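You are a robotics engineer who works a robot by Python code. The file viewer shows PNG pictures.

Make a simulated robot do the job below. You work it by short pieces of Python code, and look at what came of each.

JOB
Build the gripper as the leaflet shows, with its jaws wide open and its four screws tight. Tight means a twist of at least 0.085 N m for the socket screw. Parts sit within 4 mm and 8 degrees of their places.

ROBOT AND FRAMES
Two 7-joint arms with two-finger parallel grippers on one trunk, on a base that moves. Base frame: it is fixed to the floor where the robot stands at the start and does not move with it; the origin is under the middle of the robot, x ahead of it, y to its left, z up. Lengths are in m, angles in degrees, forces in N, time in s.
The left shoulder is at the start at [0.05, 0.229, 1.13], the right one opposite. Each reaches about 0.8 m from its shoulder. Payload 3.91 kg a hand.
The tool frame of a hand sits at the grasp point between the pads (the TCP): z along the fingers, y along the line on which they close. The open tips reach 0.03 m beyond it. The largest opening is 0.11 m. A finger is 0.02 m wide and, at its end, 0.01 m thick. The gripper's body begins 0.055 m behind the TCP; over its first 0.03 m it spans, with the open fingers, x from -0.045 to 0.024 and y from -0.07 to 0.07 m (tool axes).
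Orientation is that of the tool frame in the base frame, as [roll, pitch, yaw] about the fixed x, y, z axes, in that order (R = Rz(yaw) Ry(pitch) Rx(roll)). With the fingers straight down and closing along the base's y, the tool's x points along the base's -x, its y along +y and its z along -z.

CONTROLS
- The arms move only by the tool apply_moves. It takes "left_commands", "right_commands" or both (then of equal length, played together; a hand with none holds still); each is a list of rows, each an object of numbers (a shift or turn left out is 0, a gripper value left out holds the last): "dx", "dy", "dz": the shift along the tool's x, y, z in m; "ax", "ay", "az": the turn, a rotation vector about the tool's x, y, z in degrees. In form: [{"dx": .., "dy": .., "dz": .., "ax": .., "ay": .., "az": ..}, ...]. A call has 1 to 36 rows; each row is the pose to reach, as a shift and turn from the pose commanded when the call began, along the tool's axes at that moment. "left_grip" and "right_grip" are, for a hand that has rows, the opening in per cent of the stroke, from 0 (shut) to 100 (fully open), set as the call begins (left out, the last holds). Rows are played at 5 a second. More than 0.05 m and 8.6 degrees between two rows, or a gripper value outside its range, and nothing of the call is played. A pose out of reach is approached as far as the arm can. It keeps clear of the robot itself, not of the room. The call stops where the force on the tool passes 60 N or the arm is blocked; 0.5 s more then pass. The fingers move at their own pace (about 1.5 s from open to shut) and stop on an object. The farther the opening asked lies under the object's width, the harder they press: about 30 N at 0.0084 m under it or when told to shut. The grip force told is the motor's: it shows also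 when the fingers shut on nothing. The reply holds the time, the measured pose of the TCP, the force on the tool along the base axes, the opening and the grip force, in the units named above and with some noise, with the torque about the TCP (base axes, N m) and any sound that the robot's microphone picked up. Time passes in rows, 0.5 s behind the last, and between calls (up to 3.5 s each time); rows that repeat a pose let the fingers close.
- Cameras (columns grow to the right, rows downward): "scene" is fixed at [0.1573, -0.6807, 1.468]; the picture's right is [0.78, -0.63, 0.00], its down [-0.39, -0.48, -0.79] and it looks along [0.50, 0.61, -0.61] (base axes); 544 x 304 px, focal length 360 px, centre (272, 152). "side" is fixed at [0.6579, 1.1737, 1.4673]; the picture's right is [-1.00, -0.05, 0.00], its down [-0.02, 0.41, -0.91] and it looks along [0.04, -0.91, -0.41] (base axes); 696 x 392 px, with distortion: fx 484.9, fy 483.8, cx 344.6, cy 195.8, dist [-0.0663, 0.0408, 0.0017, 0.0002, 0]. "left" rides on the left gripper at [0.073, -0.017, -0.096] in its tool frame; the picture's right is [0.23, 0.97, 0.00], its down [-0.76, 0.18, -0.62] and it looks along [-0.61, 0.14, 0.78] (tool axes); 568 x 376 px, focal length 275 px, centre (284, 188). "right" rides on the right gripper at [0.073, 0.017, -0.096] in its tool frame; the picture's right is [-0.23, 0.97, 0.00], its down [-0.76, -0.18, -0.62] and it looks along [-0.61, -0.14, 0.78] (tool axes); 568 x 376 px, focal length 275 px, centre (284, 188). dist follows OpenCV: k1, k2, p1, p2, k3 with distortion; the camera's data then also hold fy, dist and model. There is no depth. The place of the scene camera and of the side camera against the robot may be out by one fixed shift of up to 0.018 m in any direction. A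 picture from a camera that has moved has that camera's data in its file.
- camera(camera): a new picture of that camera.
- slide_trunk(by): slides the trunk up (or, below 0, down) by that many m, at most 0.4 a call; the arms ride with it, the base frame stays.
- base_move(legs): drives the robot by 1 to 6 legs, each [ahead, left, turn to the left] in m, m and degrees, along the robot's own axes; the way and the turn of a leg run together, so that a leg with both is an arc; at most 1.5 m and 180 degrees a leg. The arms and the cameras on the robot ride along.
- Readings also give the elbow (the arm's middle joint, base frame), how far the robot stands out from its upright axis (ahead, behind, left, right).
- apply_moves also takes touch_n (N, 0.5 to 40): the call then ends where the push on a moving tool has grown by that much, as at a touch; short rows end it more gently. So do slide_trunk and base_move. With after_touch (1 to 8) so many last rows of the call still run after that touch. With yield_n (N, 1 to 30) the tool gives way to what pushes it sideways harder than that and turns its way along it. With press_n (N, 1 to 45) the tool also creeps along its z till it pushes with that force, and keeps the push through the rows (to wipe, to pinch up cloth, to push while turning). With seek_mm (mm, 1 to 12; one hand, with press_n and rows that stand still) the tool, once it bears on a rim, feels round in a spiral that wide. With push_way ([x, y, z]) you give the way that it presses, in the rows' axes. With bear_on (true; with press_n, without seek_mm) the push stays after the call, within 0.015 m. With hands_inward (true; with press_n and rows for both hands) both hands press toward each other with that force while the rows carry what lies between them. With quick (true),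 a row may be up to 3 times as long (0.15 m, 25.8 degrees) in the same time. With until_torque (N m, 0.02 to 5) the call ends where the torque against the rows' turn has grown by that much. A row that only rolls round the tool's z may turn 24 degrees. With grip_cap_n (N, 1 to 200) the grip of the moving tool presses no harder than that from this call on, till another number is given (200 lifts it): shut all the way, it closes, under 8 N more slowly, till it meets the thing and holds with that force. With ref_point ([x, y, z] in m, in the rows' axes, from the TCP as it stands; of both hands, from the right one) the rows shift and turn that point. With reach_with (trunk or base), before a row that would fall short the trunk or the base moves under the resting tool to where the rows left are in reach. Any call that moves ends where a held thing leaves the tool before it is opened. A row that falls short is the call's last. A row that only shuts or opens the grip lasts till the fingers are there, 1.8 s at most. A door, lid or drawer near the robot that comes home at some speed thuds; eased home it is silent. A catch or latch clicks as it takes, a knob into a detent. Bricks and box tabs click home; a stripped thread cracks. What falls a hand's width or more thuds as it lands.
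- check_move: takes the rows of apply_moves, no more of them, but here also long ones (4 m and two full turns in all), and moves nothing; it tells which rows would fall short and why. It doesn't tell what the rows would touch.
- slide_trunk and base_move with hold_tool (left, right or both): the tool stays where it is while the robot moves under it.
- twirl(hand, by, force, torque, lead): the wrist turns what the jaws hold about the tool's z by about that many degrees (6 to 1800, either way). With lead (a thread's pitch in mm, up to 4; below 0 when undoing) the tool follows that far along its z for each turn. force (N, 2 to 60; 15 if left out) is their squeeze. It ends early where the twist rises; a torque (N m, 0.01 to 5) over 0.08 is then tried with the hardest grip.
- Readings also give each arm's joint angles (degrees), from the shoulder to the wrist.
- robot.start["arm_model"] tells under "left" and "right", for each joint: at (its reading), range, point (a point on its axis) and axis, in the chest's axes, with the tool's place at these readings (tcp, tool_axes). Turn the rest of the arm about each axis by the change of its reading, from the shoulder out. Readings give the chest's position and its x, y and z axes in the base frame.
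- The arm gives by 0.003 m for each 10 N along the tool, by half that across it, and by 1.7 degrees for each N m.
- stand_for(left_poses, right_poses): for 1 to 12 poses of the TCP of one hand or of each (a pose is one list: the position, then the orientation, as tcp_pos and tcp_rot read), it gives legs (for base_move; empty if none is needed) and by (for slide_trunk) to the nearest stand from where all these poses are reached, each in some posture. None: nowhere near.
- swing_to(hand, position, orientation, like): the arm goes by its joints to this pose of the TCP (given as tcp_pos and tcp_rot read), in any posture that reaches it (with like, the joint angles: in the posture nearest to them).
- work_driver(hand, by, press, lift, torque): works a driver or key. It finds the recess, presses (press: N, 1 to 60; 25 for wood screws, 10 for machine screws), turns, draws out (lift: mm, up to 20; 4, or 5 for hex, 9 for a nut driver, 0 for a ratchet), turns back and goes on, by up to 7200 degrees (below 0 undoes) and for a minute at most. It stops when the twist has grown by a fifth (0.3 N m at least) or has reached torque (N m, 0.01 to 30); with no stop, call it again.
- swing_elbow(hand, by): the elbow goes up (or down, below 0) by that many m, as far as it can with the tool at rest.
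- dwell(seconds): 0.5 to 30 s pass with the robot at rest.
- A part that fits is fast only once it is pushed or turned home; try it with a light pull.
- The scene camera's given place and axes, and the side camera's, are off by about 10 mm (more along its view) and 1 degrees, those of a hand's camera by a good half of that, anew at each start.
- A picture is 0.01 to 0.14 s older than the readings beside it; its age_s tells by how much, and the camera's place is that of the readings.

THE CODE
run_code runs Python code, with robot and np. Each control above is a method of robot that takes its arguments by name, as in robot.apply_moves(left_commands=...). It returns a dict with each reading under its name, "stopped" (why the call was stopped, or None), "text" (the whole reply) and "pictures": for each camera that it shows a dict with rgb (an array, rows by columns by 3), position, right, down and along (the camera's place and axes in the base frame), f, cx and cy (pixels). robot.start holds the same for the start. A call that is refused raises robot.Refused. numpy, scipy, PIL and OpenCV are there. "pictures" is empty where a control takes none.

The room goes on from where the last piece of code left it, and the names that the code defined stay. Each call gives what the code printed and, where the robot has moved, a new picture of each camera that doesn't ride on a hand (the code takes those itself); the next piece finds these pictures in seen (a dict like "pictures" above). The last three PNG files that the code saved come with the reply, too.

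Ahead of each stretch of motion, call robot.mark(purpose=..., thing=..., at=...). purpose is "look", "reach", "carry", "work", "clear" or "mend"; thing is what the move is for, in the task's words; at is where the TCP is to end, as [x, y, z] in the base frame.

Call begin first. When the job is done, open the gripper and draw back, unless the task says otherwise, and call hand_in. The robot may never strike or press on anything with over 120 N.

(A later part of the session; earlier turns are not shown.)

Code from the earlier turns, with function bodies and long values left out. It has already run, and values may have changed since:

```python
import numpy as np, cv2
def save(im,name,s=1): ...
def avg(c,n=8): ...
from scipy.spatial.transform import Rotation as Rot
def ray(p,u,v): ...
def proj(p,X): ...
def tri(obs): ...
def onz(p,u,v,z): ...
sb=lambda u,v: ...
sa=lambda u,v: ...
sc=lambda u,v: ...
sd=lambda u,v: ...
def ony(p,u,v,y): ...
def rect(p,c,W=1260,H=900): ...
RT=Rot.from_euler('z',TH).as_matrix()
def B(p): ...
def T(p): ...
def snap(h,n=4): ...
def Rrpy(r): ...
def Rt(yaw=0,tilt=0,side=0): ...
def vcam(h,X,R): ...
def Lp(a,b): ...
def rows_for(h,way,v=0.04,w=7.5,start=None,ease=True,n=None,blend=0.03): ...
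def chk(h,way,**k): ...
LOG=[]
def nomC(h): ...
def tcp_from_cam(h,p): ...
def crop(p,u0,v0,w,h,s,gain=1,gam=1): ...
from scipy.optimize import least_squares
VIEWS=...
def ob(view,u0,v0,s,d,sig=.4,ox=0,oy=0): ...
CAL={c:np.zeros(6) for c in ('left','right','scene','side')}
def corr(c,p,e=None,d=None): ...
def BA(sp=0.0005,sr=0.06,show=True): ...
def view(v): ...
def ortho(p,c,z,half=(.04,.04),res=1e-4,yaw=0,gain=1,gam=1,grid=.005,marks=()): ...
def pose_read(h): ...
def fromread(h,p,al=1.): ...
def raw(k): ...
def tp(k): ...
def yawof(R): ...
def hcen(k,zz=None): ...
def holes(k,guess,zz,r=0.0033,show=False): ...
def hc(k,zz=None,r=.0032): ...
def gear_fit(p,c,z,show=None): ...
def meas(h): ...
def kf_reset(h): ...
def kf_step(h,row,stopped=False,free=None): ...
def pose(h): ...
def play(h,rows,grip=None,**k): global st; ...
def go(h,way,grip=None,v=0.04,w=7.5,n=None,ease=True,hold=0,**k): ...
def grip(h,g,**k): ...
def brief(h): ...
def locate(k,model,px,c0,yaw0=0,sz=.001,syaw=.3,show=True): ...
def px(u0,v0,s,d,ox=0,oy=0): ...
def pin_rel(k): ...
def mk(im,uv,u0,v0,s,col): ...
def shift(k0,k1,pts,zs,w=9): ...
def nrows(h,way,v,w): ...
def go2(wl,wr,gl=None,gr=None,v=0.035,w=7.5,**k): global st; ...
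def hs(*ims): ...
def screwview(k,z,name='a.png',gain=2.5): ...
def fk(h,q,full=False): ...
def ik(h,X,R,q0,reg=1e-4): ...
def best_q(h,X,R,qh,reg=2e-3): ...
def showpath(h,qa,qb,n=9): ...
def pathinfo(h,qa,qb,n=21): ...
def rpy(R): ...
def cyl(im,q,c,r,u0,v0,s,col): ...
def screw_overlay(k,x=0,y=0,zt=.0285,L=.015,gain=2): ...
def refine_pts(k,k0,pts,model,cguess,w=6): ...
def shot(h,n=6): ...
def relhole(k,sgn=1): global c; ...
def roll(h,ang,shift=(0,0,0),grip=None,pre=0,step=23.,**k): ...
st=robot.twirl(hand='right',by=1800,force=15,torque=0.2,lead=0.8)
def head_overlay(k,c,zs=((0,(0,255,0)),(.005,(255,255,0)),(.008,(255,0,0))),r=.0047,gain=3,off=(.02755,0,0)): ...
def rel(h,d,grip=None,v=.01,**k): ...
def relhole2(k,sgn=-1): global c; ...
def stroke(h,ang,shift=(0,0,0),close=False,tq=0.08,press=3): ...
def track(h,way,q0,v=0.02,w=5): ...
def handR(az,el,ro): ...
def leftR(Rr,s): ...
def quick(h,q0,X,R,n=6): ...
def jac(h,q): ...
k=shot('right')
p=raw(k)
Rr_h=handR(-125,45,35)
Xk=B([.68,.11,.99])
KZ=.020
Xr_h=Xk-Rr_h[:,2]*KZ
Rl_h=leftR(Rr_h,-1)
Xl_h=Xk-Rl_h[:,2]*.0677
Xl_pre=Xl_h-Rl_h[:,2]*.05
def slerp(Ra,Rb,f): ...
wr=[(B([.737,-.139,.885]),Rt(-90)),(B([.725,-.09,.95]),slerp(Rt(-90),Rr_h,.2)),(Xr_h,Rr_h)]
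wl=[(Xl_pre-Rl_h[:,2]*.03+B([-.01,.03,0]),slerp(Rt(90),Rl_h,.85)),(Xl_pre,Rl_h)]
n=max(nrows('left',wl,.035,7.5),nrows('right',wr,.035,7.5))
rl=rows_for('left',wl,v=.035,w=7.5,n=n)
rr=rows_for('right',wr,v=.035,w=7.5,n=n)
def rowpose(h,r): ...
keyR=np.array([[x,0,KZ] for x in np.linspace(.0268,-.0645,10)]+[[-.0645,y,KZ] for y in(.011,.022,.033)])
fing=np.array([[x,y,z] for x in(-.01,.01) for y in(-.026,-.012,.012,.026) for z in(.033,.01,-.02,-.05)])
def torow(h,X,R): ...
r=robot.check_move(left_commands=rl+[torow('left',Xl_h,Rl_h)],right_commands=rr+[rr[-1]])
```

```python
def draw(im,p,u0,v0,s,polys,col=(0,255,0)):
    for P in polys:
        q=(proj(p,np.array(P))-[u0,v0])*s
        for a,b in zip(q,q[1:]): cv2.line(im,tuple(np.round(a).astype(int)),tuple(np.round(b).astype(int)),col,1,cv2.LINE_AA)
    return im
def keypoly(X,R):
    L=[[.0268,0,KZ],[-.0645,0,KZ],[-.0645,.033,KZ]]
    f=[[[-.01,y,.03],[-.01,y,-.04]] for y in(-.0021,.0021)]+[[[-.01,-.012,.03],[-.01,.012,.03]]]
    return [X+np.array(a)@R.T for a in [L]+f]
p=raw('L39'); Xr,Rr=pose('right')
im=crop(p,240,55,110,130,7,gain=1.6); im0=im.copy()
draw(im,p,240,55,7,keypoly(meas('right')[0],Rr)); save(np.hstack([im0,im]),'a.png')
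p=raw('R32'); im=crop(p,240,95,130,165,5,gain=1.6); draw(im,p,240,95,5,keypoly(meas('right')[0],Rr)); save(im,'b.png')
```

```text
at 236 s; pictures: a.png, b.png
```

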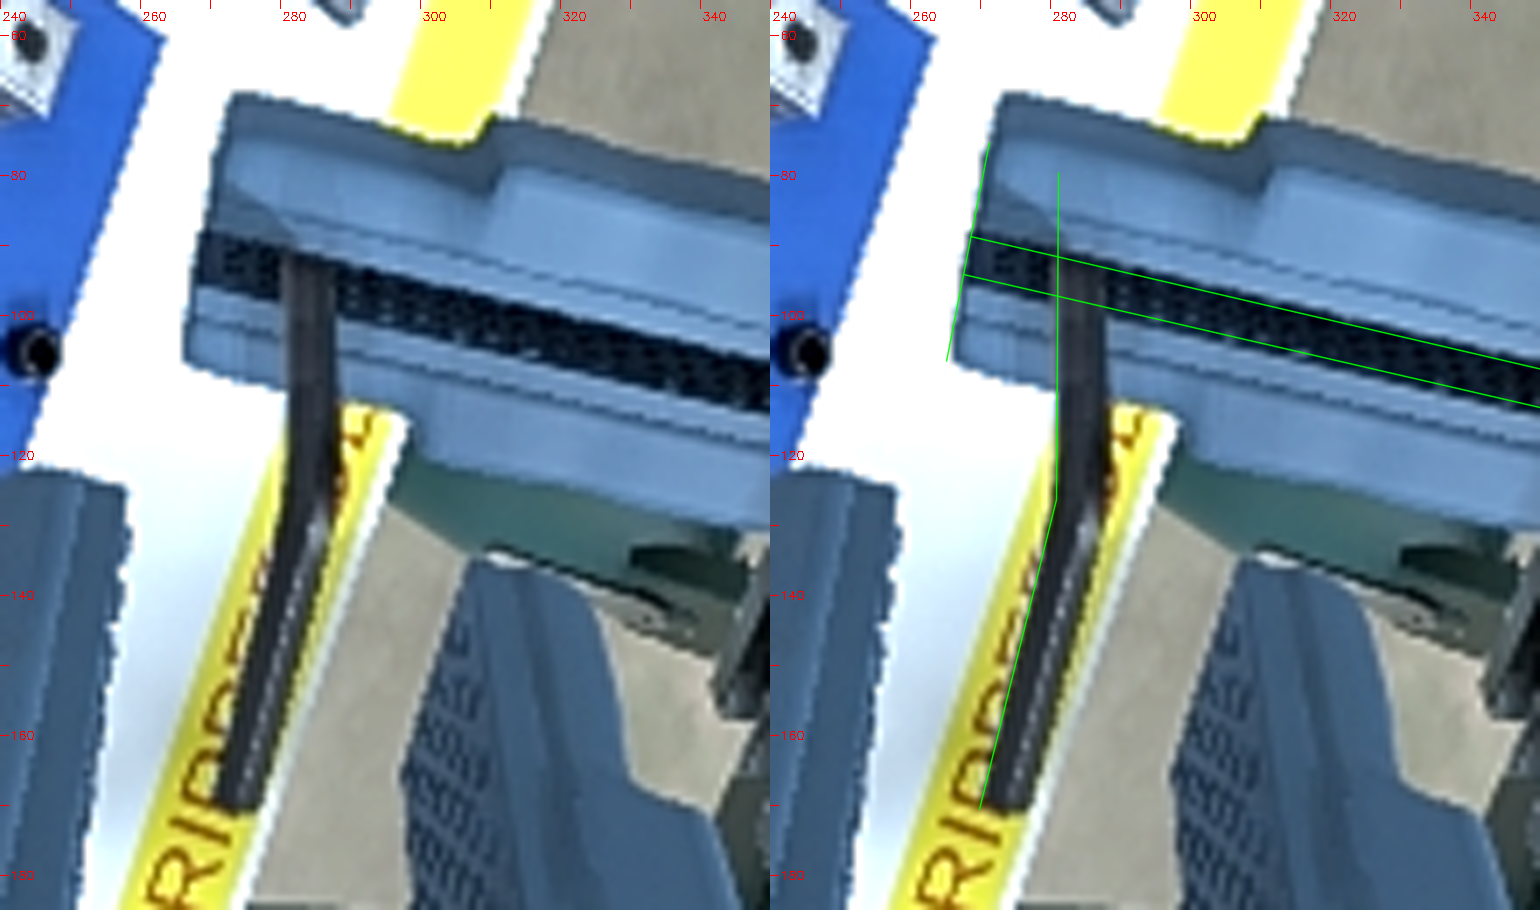

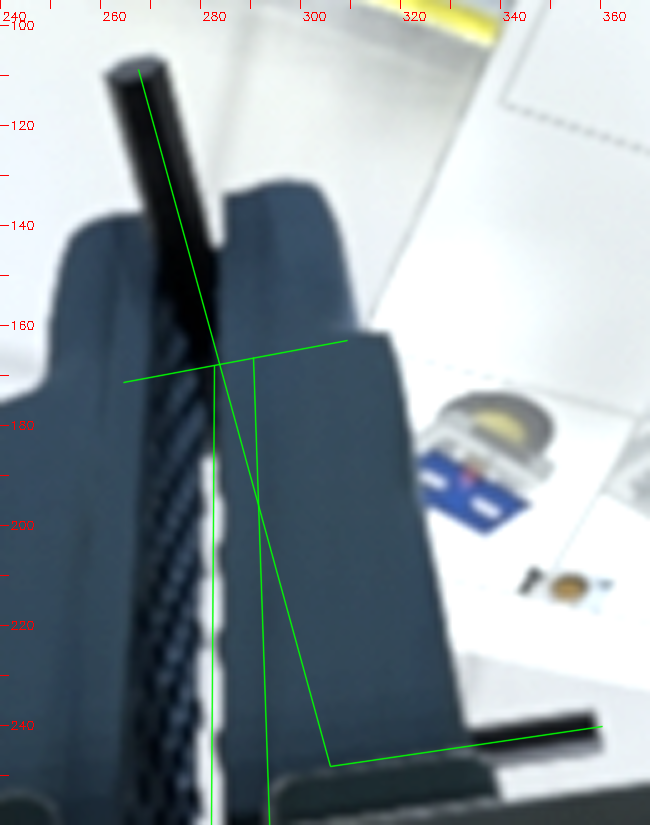

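```python
KZ=.0178
Xr,Rr=pose('right'); Rl_h=leftR(Rr,-1); Xl_h=Xr+Rr@np.array([-.0665,0,KZ])
robot.mark(purpose='reach',thing='hex key (its bend, from behind)',at=list(map(float,Xl_h)))
go('left',[(Xl_h-Rl_h[:,2]*.03,Rl_h),(Xl_h,Rl_h)],v=.014)
kl=shot('left'); p=raw(kl); save(VIEWS[kl][1]['rgb'],'a.png',2)
im=crop(p,230,70,110,150,6,gain=1.6); im0=im.copy()
draw(im,p,230,70,6,keypoly(meas('right')[0],Rr))
Xl,Rl=meas('left')[0],pose('left')[1]
draw(im,p,230,70,6,[Xl+np.array([[0,0,0],[0,0,.095]])@Rl.T],(255,0,0)); save(np.hstack([im0,im]),'b.png')
print(Rr.T@(Xl-meas('right')[0]))
```

```text
left t 237.9 T [0.7052 0.1476 1.0379] meas [0.705  0.1473 1.0373] rpy [ 39.21  23.89 118.62] F [0.6 0.4 0.8] M [ 0.   -0.01  0.01] w 0.024 g 0.0 j7 -24.1
view L40
[-0.0652  0.0004  0.0181]
at 238 s; pictures: scene, side, a.png, b.png
```

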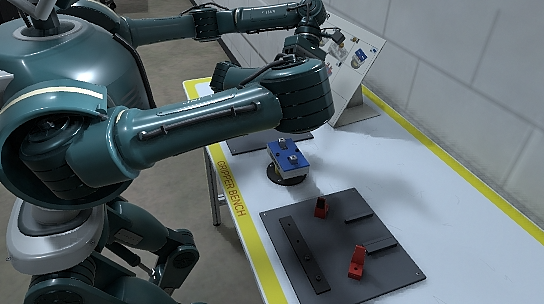

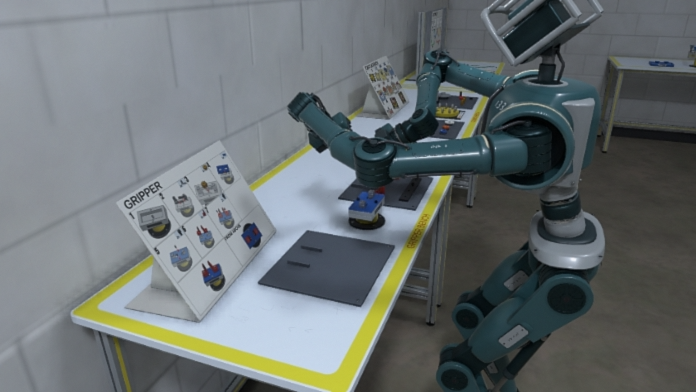

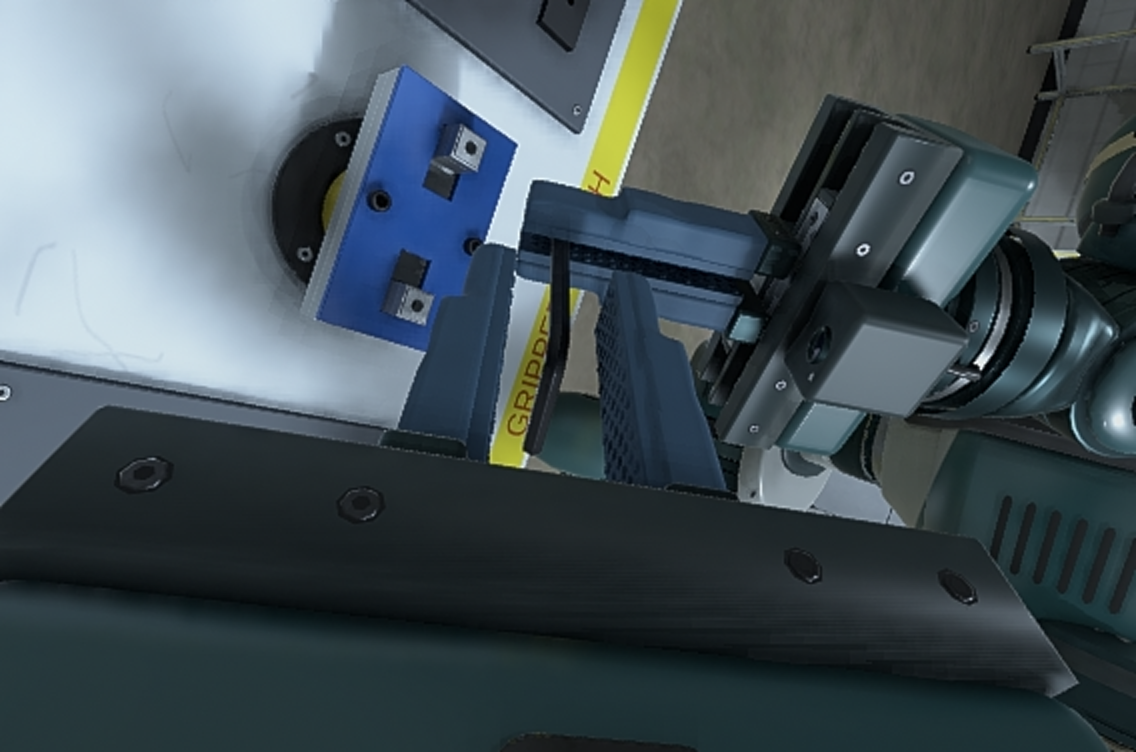

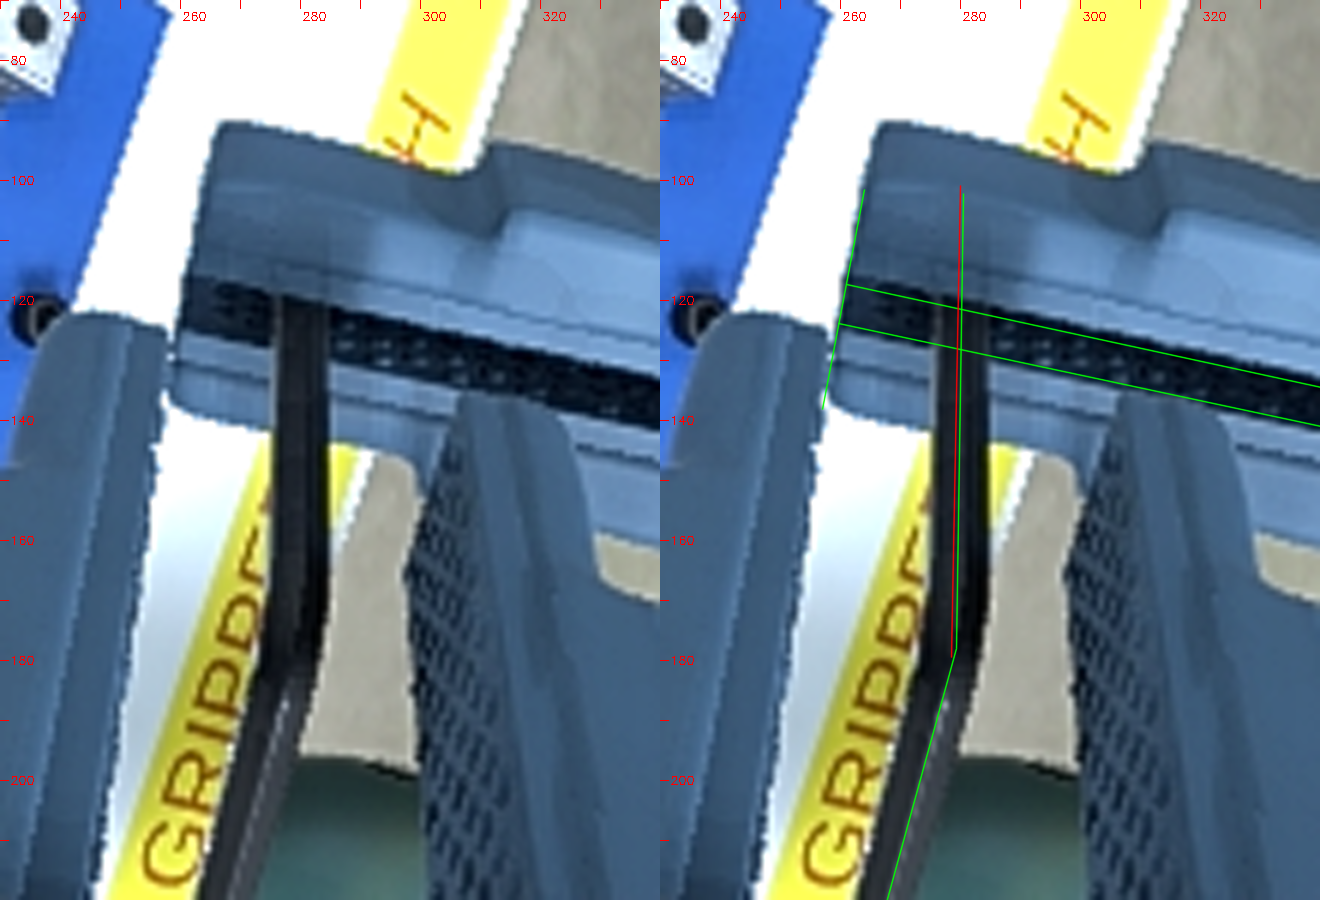

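```python
HAND=dict(l=pose('left'),r=pose('right'),lm=meas('left'),rm=meas('right'))
grip('left',0)
print(st['right_wrist_force'])
if st['left_width']>.002 and st['left_gripper_force']>20:
    robot.mark(purpose='clear',thing='hex key (right hand lets go)',at=list(map(float,pose('right')[0])))
    grip('right',25); brief('left')
kl=shot('left'); kr=shot('right'); save(VIEWS[kl][1]['rgb'],'a.png',2); save(VIEWS[kr][1]['rgb'],'b.png',2)
```

```text
left t 239.0 T [0.7052 0.1476 1.0379] meas [0.7053 0.1476 1.0378] rpy [ 39.21  23.89 118.62] F [-1.1  0.3  1.2] M [-0.02  0.03  0.  ] w 0.0046 g 30.1 j7 -24.1
[0.7, 0.3, -1.4]
right t 239.8 T [0.6641 0.1068 1.0015] meas [0.6644 0.1067 1.0016] rpy [-34.97 -45.12  54.92] F [-1.1 -0.2  0.5] M [0.   0.02 0.02] w 0.0273 g 0.0 j7 -102.9
left t 239.8 T [0.7052 0.1476 1.0379] meas [0.7054 0.1475 1.0375] rpy [ 39.21  23.89 118.62] F [0.3 0.2 0.1] M [ 0.04 -0.05 -0.01] w 0.0046 g 29.9 j7 -24.1
view L41
view R33
at 240 s; pictures: scene, side, a.png, b.png
```

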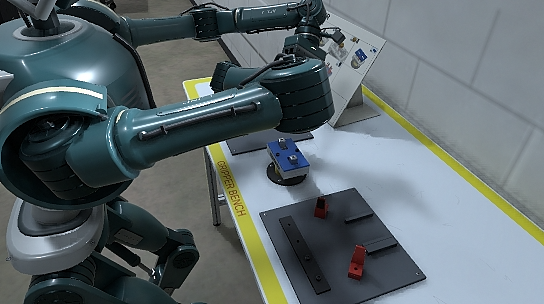

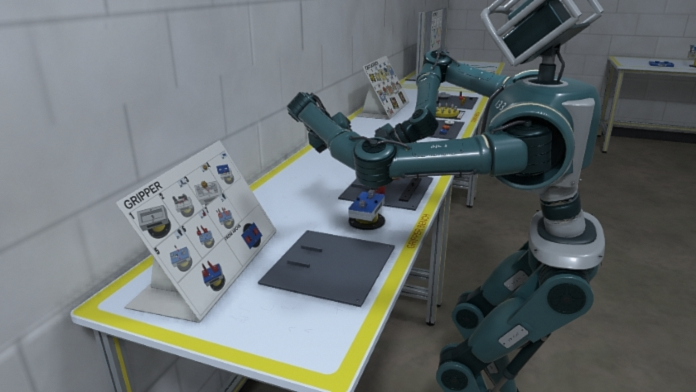

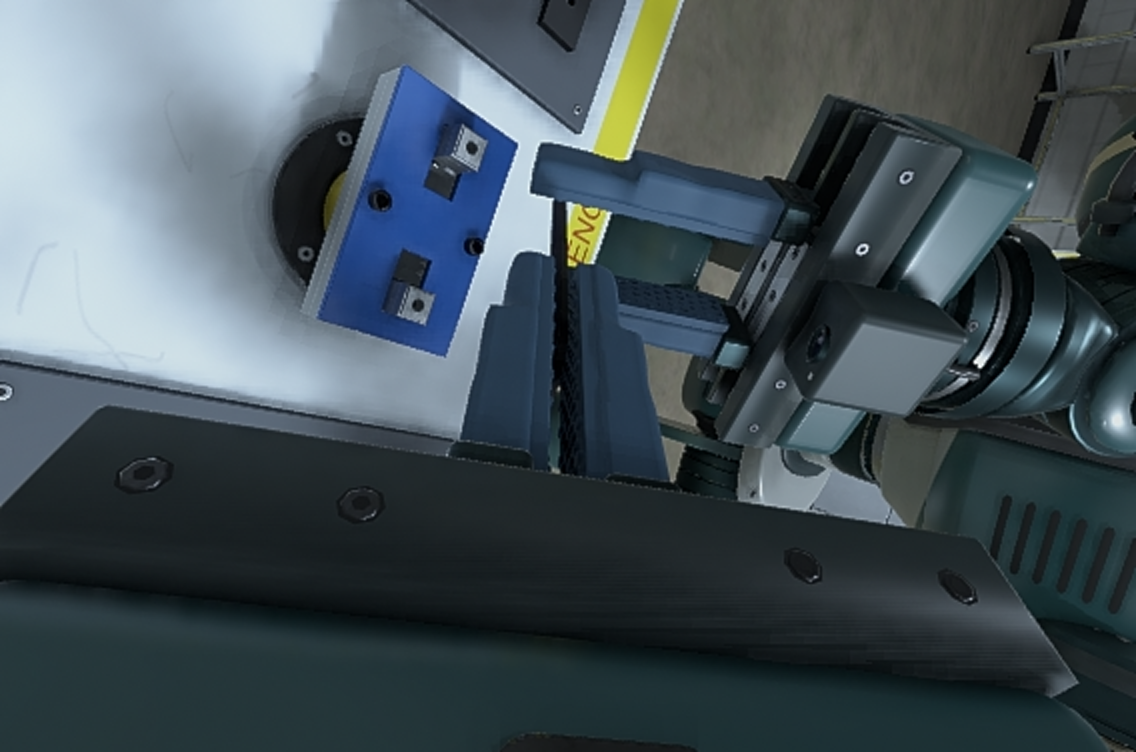

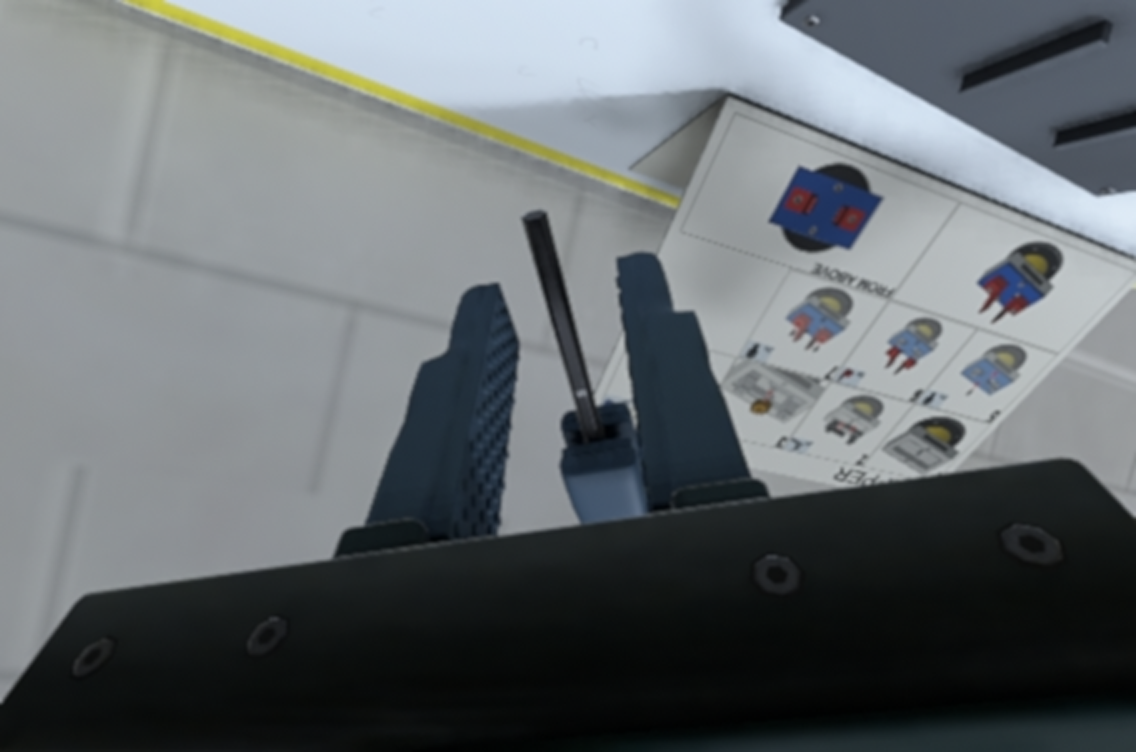

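```python
p=raw('R33'); Xl=(meas('left')[0]+pose('left')[0])/2; Rl=pose('left')[1]
im=crop(p,250,95,80,150,7,gain=1.8); im0=im.copy()
polys=[Xl+np.array(a)@Rl.T for a in ([[0,0,.03],[0,0,.093]],[[-.01,.0023,.03],[.01,.0023,.03],[.01,.0123,.03],[-.01,.0123,.03],[-.01,.0023,.03]],[[-.01,-.0023,.03],[.01,-.0023,.03],[.01,-.0123,.03],[-.01,-.0123,.03],[-.01,-.0023,.03]])]
draw(im,p,250,95,7,polys); save(np.hstack([im0,im]),'a.png')
```

```text
at 240 s; pictures: a.png
```

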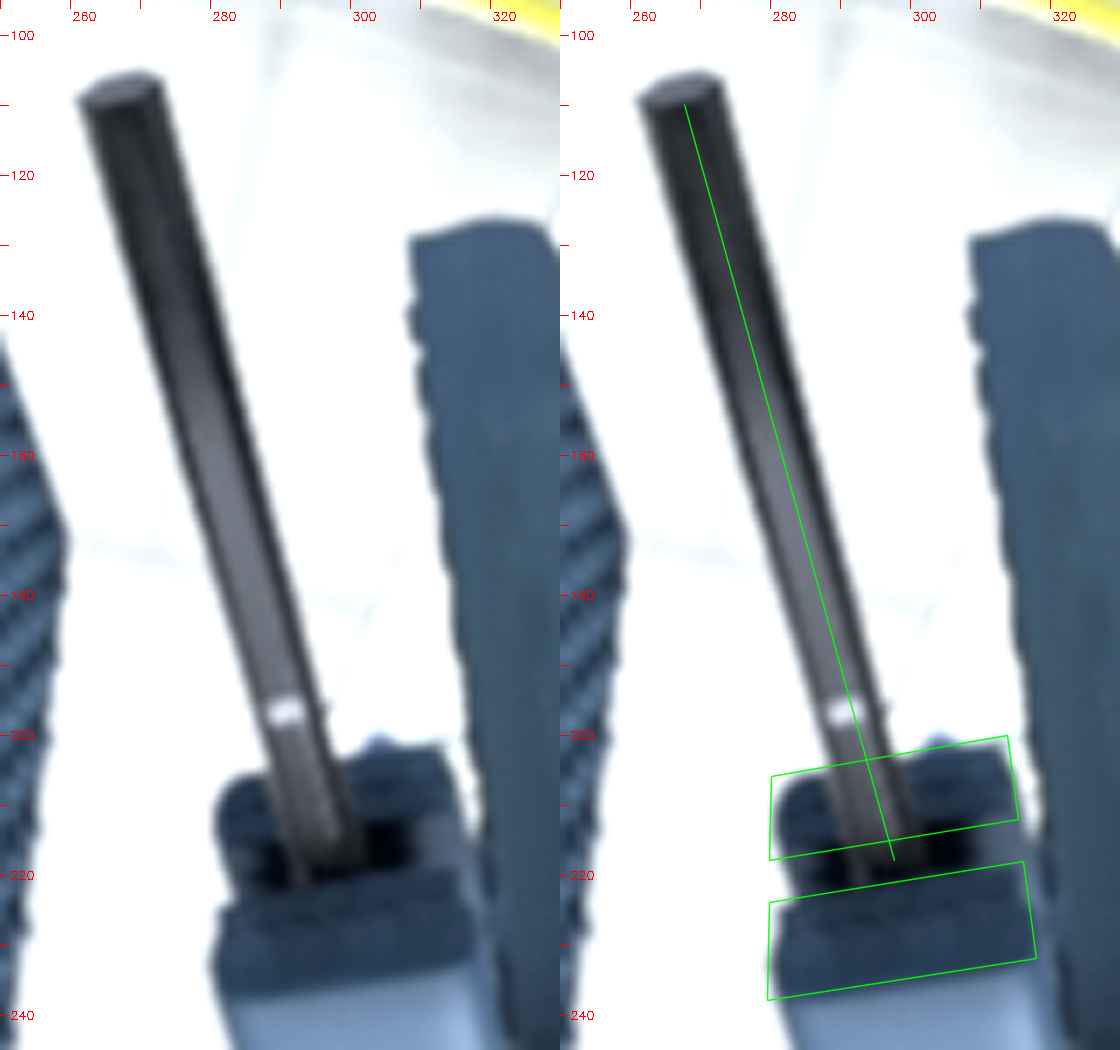

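```python
S=avg('scene',8)
print([k for k in VIEWS if k[0] not in 'LR'], list(CAL.keys()))
a=crop(S,300,185,80,105,8,gain=1.6); save(a,'a.png')
b=[crop(raw(k),0,0,200,165,3,gain=1.4) for k in('R29','R30')]; save(np.hstack(b),'b.png')
for k in VIEWS:
    if k[0]!='R': continue
    q=proj(raw(k),B([.67,-.24,.823]))[0]; q1=proj(raw(k),B([.68,-.08,.823]))[0]
    print(k,q.round(0),q1.round(0),T(raw(k)['position']).round(3))
```

```text
['S', 'D'] ['left', 'right', 'scene', 'side']
R0 [255. 213.] [333. 222.] [ 0.287 -0.218  1.222]
R1 [300. 168.] [394. 155.] [ 0.399 -0.205  1.222]
R2 [300. 168.] [394. 155.] [ 0.399 -0.205  1.221]
R3 [113. 256.] [310. 235.] [ 0.523 -0.064  0.964]
R4 [ 99. 281.] [316. 260.] [ 0.525 -0.067  0.939]
R5 [ 98. 283.] [315. 262.] [ 0.524 -0.066  0.939]
R6 [ 80. 209.] [253. 187.] [ 0.545 -0.022  1.007]
R7 [-130.  172.] [ 45. 144.] [0.619 0.121 1.009]
R8 [-145.  176.] [ 37. 147.] [0.622 0.118 0.999]
R9 [-145.  176.] [ 36. 147.] [0.622 0.119 0.999]
R10 [-140.  176.] [ 40. 148.] [0.62  0.119 1.001]
R11 [-154.  181.] [ 31. 152.] [0.621 0.12  0.993]
R12 [-1035.  3530.] [ 532. -545.] [0.711 0.034 0.991]
R13 [ 49. 298.] [128. 237.] [0.638 0.151 0.991]
R14 [-6784. 11447.] [ 614. -418.] [0.721 0.04  0.988]
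R15 [415. 244.] [469. -27.] [ 0.611 -0.063  0.957]
R16 [428. 263.] [504. -34.] [ 0.609 -0.065  0.939]
R17 [428. 263.] [504. -34.] [ 0.609 -0.065  0.939]
R18 [-72. 221.] [ 87. 200.] [0.566 0.121 1.004]
R19 [-83. 229.] [ 81. 207.] [0.567 0.118 0.994]
R20 [-1181.  3751.] [ 470. -671.] [0.666 0.04  0.992]
R21 [-82. 230.] [ 82. 209.] [0.565 0.119 0.993]
R22 [-88. 229.] [ 78. 208.] [0.566 0.119 0.991]
R23 [-88. 227.] [ 79. 206.] [0.567 0.118 0.991]
R24 [-91. 231.] [ 77. 210.] [0.567 0.119 0.989]
R25 [-88. 234.] [ 79. 213.] [0.565 0.119 0.987]
R26 [-90. 235.] [ 78. 213.] [0.566 0.118 0.986]
R27 [198. 339.] [247. 281.] [0.606 0.167 0.987]
R28 [198. 339.] [247. 281.] [0.606 0.167 0.987]
R29 [233. 237.] [149.  31.] [ 0.754 -0.071  0.985]
R30 [222. 296.] [92. 62.] [ 0.754 -0.07   0.93 ]
R31 [223. 297.] [92. 63.] [ 0.754 -0.07   0.929]
R32 [9900. 8764.] [-354. -831.] [0.557 0.067 0.998]
R33 [9683. 8575.] [-356. -834.] [0.557 0.067 0.998]
at 240 s; pictures: a.png, b.png
```

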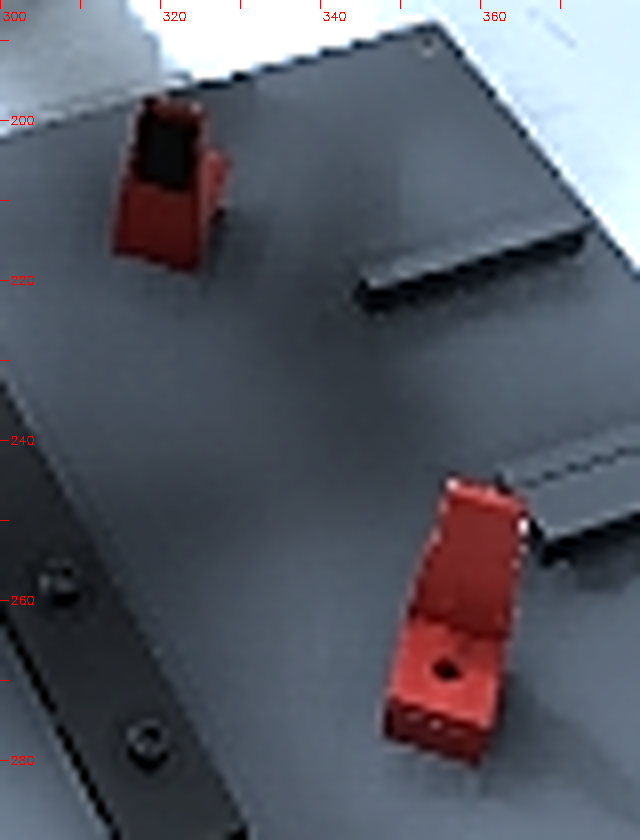

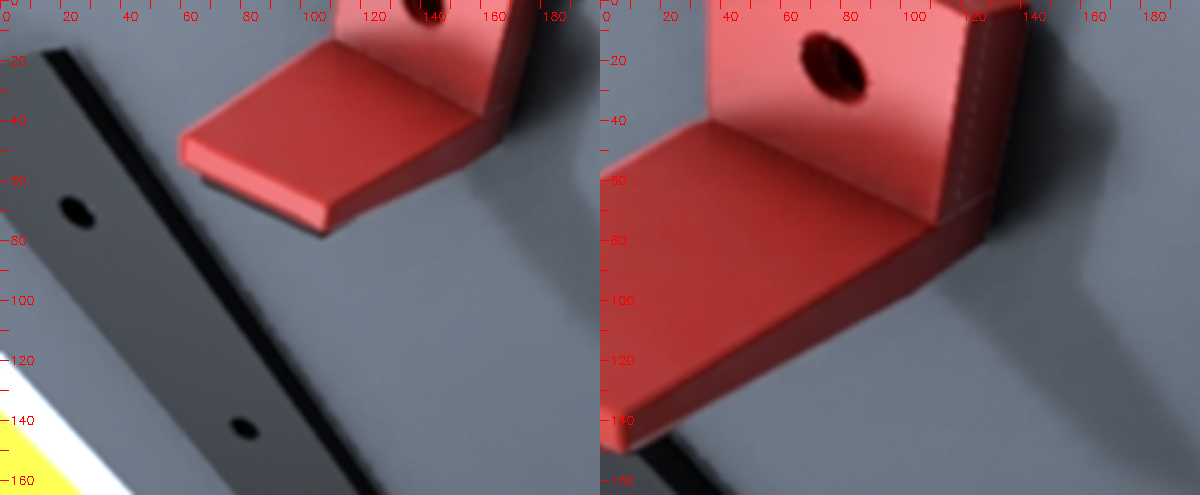

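```python
save(np.hstack([crop(raw('R6'),30,160,130,110,6,gain=1.5),crop(raw('R6'),200,130,110,110,6,gain=1.5)]),'a.png')
save(np.hstack([crop(raw('R29'),50,0,130,90,6,gain=1.3),crop(raw('R18'),30,160,110,90,6,gain=1.5)]),'b.png')
save(np.hstack([VIEWS['R15'][1]['rgb'],VIEWS['R3'][1]['rgb']]),'c.png')
```

```text
at 240 s; pictures: a.png, b.png, c.png
```

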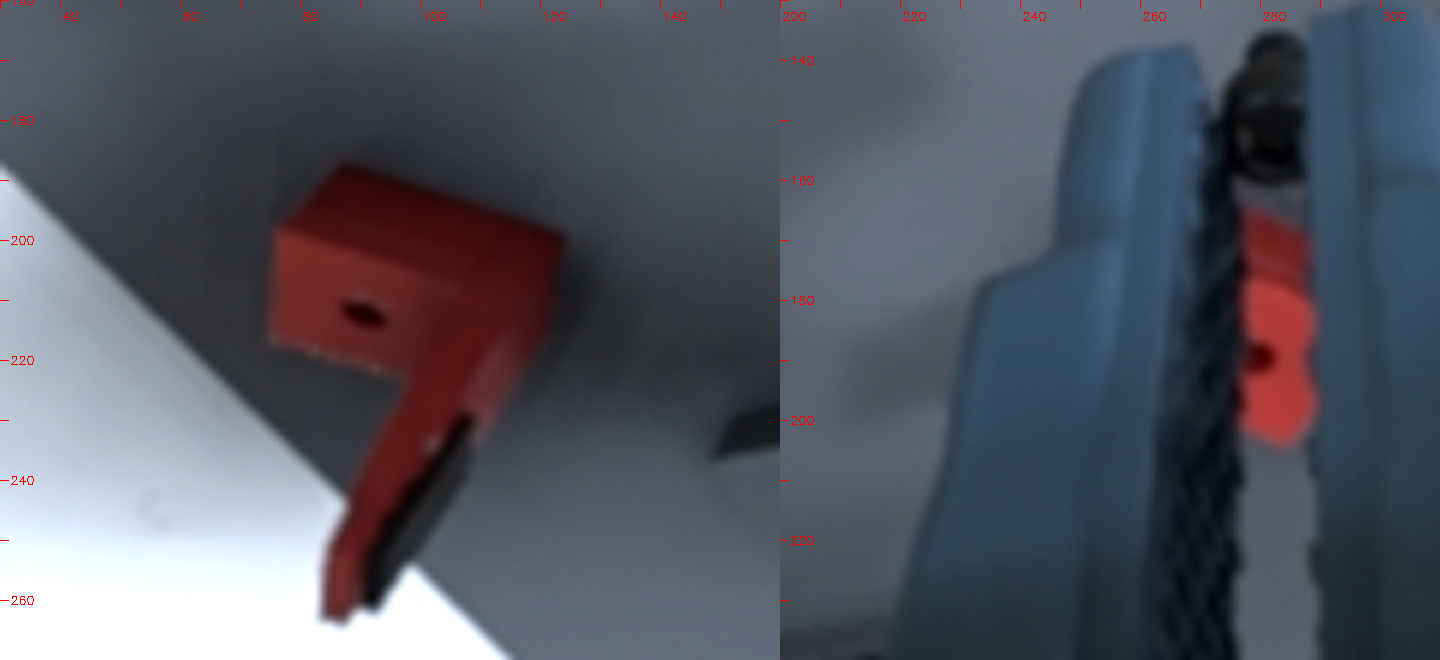

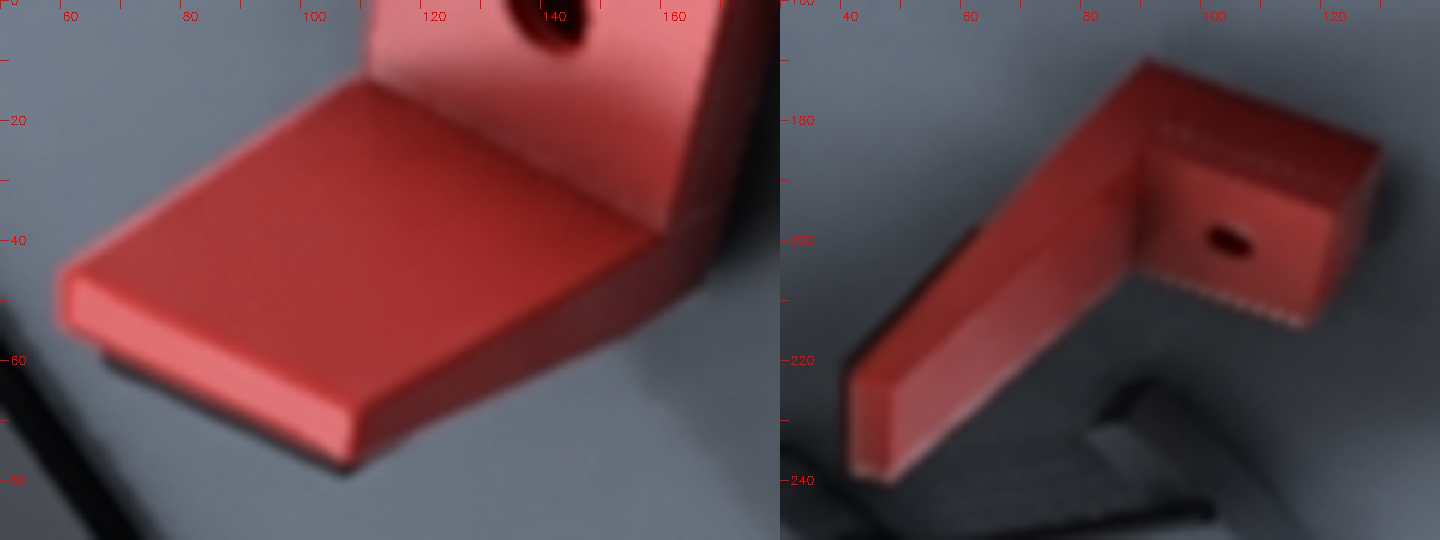

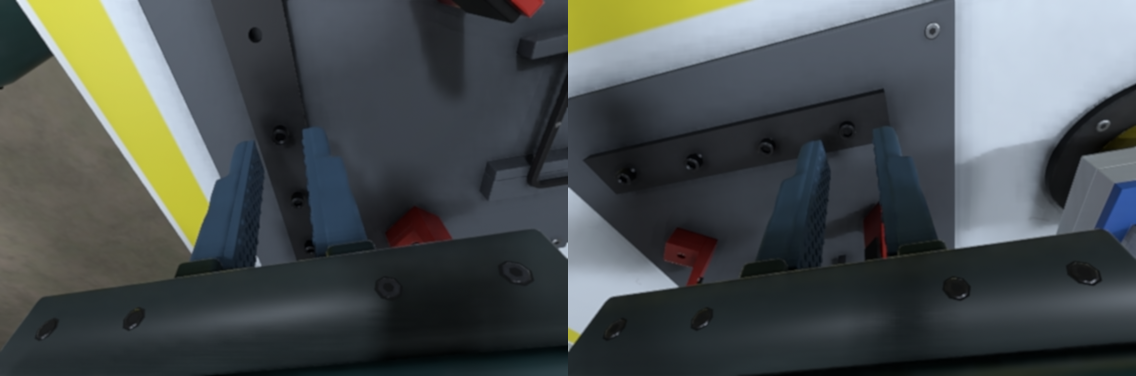

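```python
def jawmodel(g):
    a0,a1,a2,a3,a4,W,Wt,H,Ht=g; M={'h':(0,0,H)}
    for s,n in((1,'+'),(-1,'-')):
        M['bo'+n]=(-a0,s*W/2,0);M['bi'+n]=(a2,s*W/2,0);M['to'+n]=(-a0,s*W/2,H);M['k'+n]=(a1,s*W/2,H);M['tb'+n]=(a3,s*Wt/2,Ht);M['tf'+n]=(a4,s*Wt/2,Ht)
    return M
Sc=corr('scene',S)
OBJ=[(1,raw('R18'),px(30,160,6,{'bi-':(1147,58),'bo-':(1383,146),'to-':(1335,212),'to+':(1308,328),'k-':(1146,145),'k+':(1132,270),'h':(1231,241),'tb-':(893,380),'tb+':(890,484),'tf-':(850,372),'tf+':(849,475)},ox=780)),
(1,raw('R29'),px(50,0,6,{'k-':(365,76),'k+':(668,238),'tb-':(66,266),'tb+':(360,412),'tf-':(57,323),'tf+':(352,465),'bi+':(708,283)})),
(1,raw('R30'),px(0,0,3,{'h':(834,67),'k-':(708,118),'k+':(938,226),'tb+':(622,415),'tf+':(622,452),'bi+':(990,240),'to+':(968,12)},ox=600)),
(2,raw('R6'),px(30,160,6,{'bo+':(345,161),'bi+':(567,234),'to+':(277,231),'to-':(268,341),'h':(364,314),'k-':(403,377),'tb+':(328,545),'tb-':(321,618),'tf-':(347,625)})),
(2,Sc,px(300,185,8,{'bo+':(384,738),'bo-':(480,766),'to+':(388,704),'to-':(491,730),'h':(446,668),'k+':(408,619),'k-':(510,640),'tb+':(446,484)})),
(1,Sc,px(300,185,8,{'bi-':(114,252),'bi+':(200,272),'tf-':(143,100),'tf+':(204,108)}))]
def fj(x):
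    M=jawmodel(x[:9]); r=[]
    for i,(j,p,d) in enumerate(OBJ):
        u,v,yw=x[9+3*(j-1):12+3*(j-1)]; off=x[15+3*i:18+3*i]
        P=Rot.from_euler('z',yw,degrees=True).apply(np.array([M[n] for n in d]))+[u,v,805.5]+off
        r.append(((proj(p,P*1e-3@RT.T)-np.array(list(d.values())))/.6).ravel()); r.append(off/(2 if p is Sc else .8))
    return np.concatenate(r)
x0=np.r_[12,12,20,16,20,24,20,17,64,680,-70,-115,670,-240,50,np.zeros(18)]
s=least_squares(fj,x0,loss='soft_l1'); print(s.x[:9].round(1),s.x[9:15].round(1),s.x[15:].reshape(-1,3).round(1),np.sqrt(np.mean(s.fun**2)))
JG=s.x[:9]; JM=jawmodel(JG); J1=s.x[9:12]; J2=s.x[12:15]
```

```text
[12.6 12.5 20.6 17.1 21.1 25.  18.  17.  62. ] [ 683.7  -67.1 -131.3  676.4 -235.8   50.1] [[ 0.7  1.  -0.5]
 [-0.6 -0.1  0.7]
 [-0.1 -0.9  0.6]
 [ 0.3  0.3 -1.5]
 [-3.4 -3.5 -2.4]
 [ 0.7  0.9  1.4]] 1.4154636037650543
at 240 s; pictures: none, as the robot has not moved
```

```python
KT=.0937
def handpts(h,w=.03,key=False):
    sg=1 if h=='right' else -1
    P=[[x,y,z] for x in(-.01,.01) for y in(-w/2-.014,-w/2,w/2,w/2+.014) for z in(.033,.01,-.02,-.05)]
    P+=[[x,y,z] for x in(-.045,-.01,.024) for y in(-.07,-.035,0,.035,.07) for z in(-.055,-.085,-.12)]
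    P+=[[.073+a,sg*.017+b,-.096+c] for a in(-.022,.025) for b in(-.022,.022) for c in(-.035,.005)]
    P+=[[x,y,z] for x,y in((.045,0),(-.045,0),(0,.045),(0,-.045)) for z in(-.16,-.2,-.25)]
    if key: P+=[[0,0,z] for z in(.05,.07,KT)]+[[-.033,0,.003]]
    return np.array(P)
def play2(rl,rr,gl=None,gr=None,**k):
    global st
    a=dict(left_commands=rl,right_commands=rr)
    if gl is not None:a['left_grip']=gl
    if gr is not None:a['right_grip']=gr
    st=robot.apply_moves(**a,**k); LOG.append({x:y for x,y in st.items() if x!='pictures'})
    for h,r in(('left',rl),('right',rr)): kf_step(h,r[-1],bool(st['stopped'])); brief(h)
Z=dict(dx=0.,dy=0.,dz=0.,ax=0.,ay=0.,az=0.)
def sync(rl,rr,dl=0,dr=0):
    rl=[Z]*dl+rl; rr=[Z]*dr+rr; n=max(len(rl),len(rr)); return rl+[rl[-1]]*(n-len(rl)),rr+[rr[-1]]*(n-len(rr))
def gaps(rl,rr,wl=.005,wr=.03,show=True):
    out=[]
    for a,b in zip(rl,rr):
        Xl,Rl=rowpose('left',a); Xr,Rr=rowpose('right',b)
        A=Xl+handpts('left',wl,True)@Rl.T; Bq=Xr+handpts('right',wr)@Rr.T
        out.append(np.linalg.norm(A[:,None]-Bq[None],axis=2).min())
        if show: print(T(Xl).round(3),T(Xl+Rl[:,2]*KT).round(3),T(Xr).round(3),round(out[-1],3))
    print(np.round(out,3)); print(robot.check_move(left_commands=rl,right_commands=rr)['text'])
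Xr,Rr=pose('right'); R2=Rt(-130)
j2=np.array([.675,-.237]); 
wr=[(Xr-Rr[:,2]*.035,Rr),(B([.645,-.04,1.02]),slerp(Rr,Rt(-90),.2)),(B([.675,-.20,.96]),Rt(-90)),(B([j2[0]+.002,j2[1]+.002,.92]),R2)]
rr=rows_for('right',wr,v=.035,w=8)
S2=np.array([.6617-.02755,.103]); S1=np.array([.6617+.02755,.103])
wl=[(B([S2[0]+.004,S2[1]+.004,1.0]),Rt(90)),(B([S2[0],S2[1],.8697+.008+KT]),Rt(90))]
rl=rows_for('left',wl,v=.012,w=4)
rl,rr=sync(rl,rr,dl=5); print(len(rl)); gaps(rl,rr)
```

```text
25
[0.705 0.148 1.038] [0.667 0.093 0.972] [0.65  0.104 1.011] 0.016
[0.705 0.148 1.038] [0.667 0.093 0.972] [0.637 0.085 1.022] 0.021
[0.705 0.148 1.038] [0.667 0.093 0.972] [0.639 0.051 1.021] 0.029
[0.705 0.148 1.038] [0.667 0.093 0.972] [0.641 0.016 1.021] 0.054
[0.705 0.148 1.038] [0.667 0.093 0.972] [ 0.644 -0.018  1.02 ] 0.087
[0.703 0.146 1.036] [0.665 0.094 0.968] [ 0.646 -0.044  1.018] 0.107
[0.697 0.143 1.033] [0.662 0.095 0.961] [ 0.648 -0.056  1.014] 0.112
[0.692 0.139 1.03 ] [0.659 0.096 0.955] [ 0.65  -0.067  1.01 ] 0.116
[0.686 0.136 1.027] [0.656 0.097 0.948] [ 0.652 -0.079  1.005] 0.118
[0.681 0.133 1.024] [0.653 0.098 0.942] [ 0.654 -0.091  1.001] 0.122
[0.676 0.13  1.021] [0.65  0.099 0.937] [ 0.657 -0.102  0.997] 0.115
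[0.67  0.127 1.018] [0.648 0.1   0.931] [ 0.659 -0.114  0.992] 0.108
[0.665 0.123 1.015] [0.646 0.101 0.926] [ 0.661 -0.125  0.988] 0.096
[0.66  0.12  1.012] [0.644 0.103 0.921] [ 0.663 -0.137  0.984] 0.095
[0.654 0.117 1.009] [0.642 0.104 0.917] [ 0.665 -0.149  0.979] 0.078
[0.649 0.114 1.006] [0.641 0.105 0.913] [ 0.668 -0.16   0.975] 0.065
[0.644 0.11  1.003] [0.639 0.106 0.91 ] [ 0.67  -0.172  0.971] 0.072
[0.638 0.107 1.   ] [0.638 0.107 0.906] [ 0.672 -0.183  0.966] 0.08
[0.637 0.105 0.989] [0.637 0.105 0.895] [ 0.674 -0.195  0.962] 0.103
[0.635 0.104 0.977] [0.635 0.104 0.883] [ 0.675 -0.204  0.955] 0.113
[0.634 0.103 0.971] [0.634 0.103 0.878] [ 0.676 -0.211  0.948] 0.122
[0.634 0.103 0.971] [0.634 0.103 0.878] [ 0.676 -0.218  0.94 ] 0.133
[0.634 0.103 0.971] [0.634 0.103 0.878] [ 0.676 -0.225  0.932] 0.148
[0.634 0.103 0.971] [0.634 0.103 0.878] [ 0.677 -0.232  0.924] 0.165
[0.634 0.103 0.971] [0.634 0.103 0.878] [ 0.677 -0.235  0.92 ] 0.174
[0.016 0.021 0.029 0.054 0.087 0.107 0.112 0.116 0.118 0.122 0.115 0.108 0.096 0.095 0.078 0.065 0.072 0.08  0.103 0.113 0.122 0.133 0.148 0.165
 0.174]
every row is in reach
at 240 s; pictures: scene, side
```

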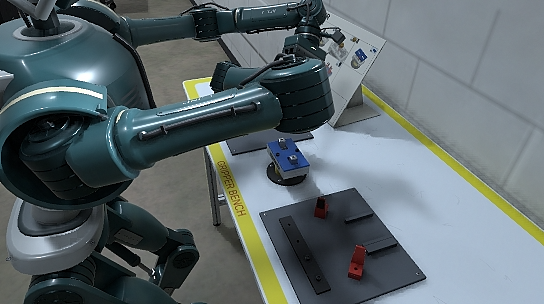

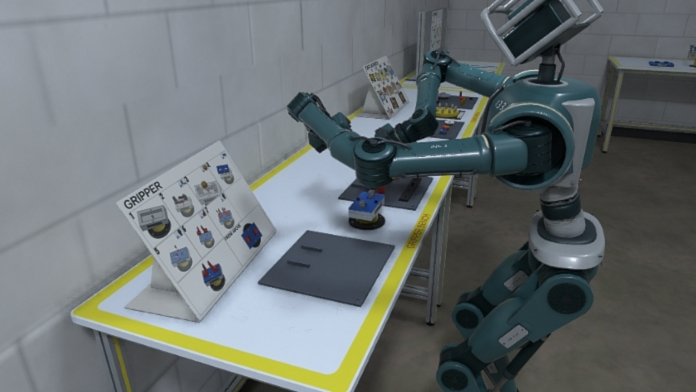

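```python
Xa=Xr-Rr[:,2]*.04
def rows_from(h,start,way,**k):
    "rows of a way that begins at 'start', as seen from the present pose"
    X0,R0=start; out=[]
    for r in rows_for(h,way,start=start,**k):
        out.append(torow(h,X0+R0@np.array([r['dx'],r['dy'],r['dz']]),R0@Rot.from_rotvec(np.radians([r['ax'],r['ay'],r['az']])).as_matrix()))
    return out
rr=[torow('right',Xr-Rr[:,2]*.015,Rr),torow('right',Xa,Rr)]+rows_from('right',(Xa,Rr),wr[1:],v=.035,w=8)
rl=rows_for('left',wl,v=.012,w=4)
rl,rr=sync(rl,rr,dl=7); gaps(rl,rr,show=False)
robot.mark(purpose='carry',thing='hex key to the near cover screw',at=list(map(float,wl[-1][0])))
play2(rl,rr,gr=42)
kl=shot('left'); kr=shot('right'); save(VIEWS[kl][1]['rgb'],'a.png',2); save(VIEWS[kr][1]['rgb'],'b.png',2)
print(st['left_joint angles'],st['right_joint angles'])
```

```text
[0.016 0.025 0.026 0.032 0.055 0.087 0.108 0.113 0.118 0.121 0.124 0.129 0.122 0.111 0.107 0.094 0.077 0.078 0.089 0.105 0.114 0.122 0.133 0.148
 0.165 0.174]
every row is in reach
left t 245.4 T [0.6346 0.103  0.9714] meas [0.6352 0.103  0.9715] rpy [ 0.05 -0.03 90.01] F [-0.4  0.8  0.4] M [0.   0.03 0.02] w 0.0046 g 30.2 j7 -12.7
right t 245.4 T [ 0.6762 -0.234   0.9194] meas [ 0.676  -0.2337  0.9193] rpy [  -0.04    0.09 -130.13] F [ 0.5  0.1 -0.7] M [-0.01 -0.01  0.01] w 0.0465 g 0.0 j7 -14.3
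view L42
view R34
[91.5, 16.7, -88.4, 93.6, -88.3, 92.1, -12.7] [90.1, 58.6, -96.0, 94.2, -90.2, 84.0, -14.3]
at 245 s; pictures: scene, side, a.png, b.png
```

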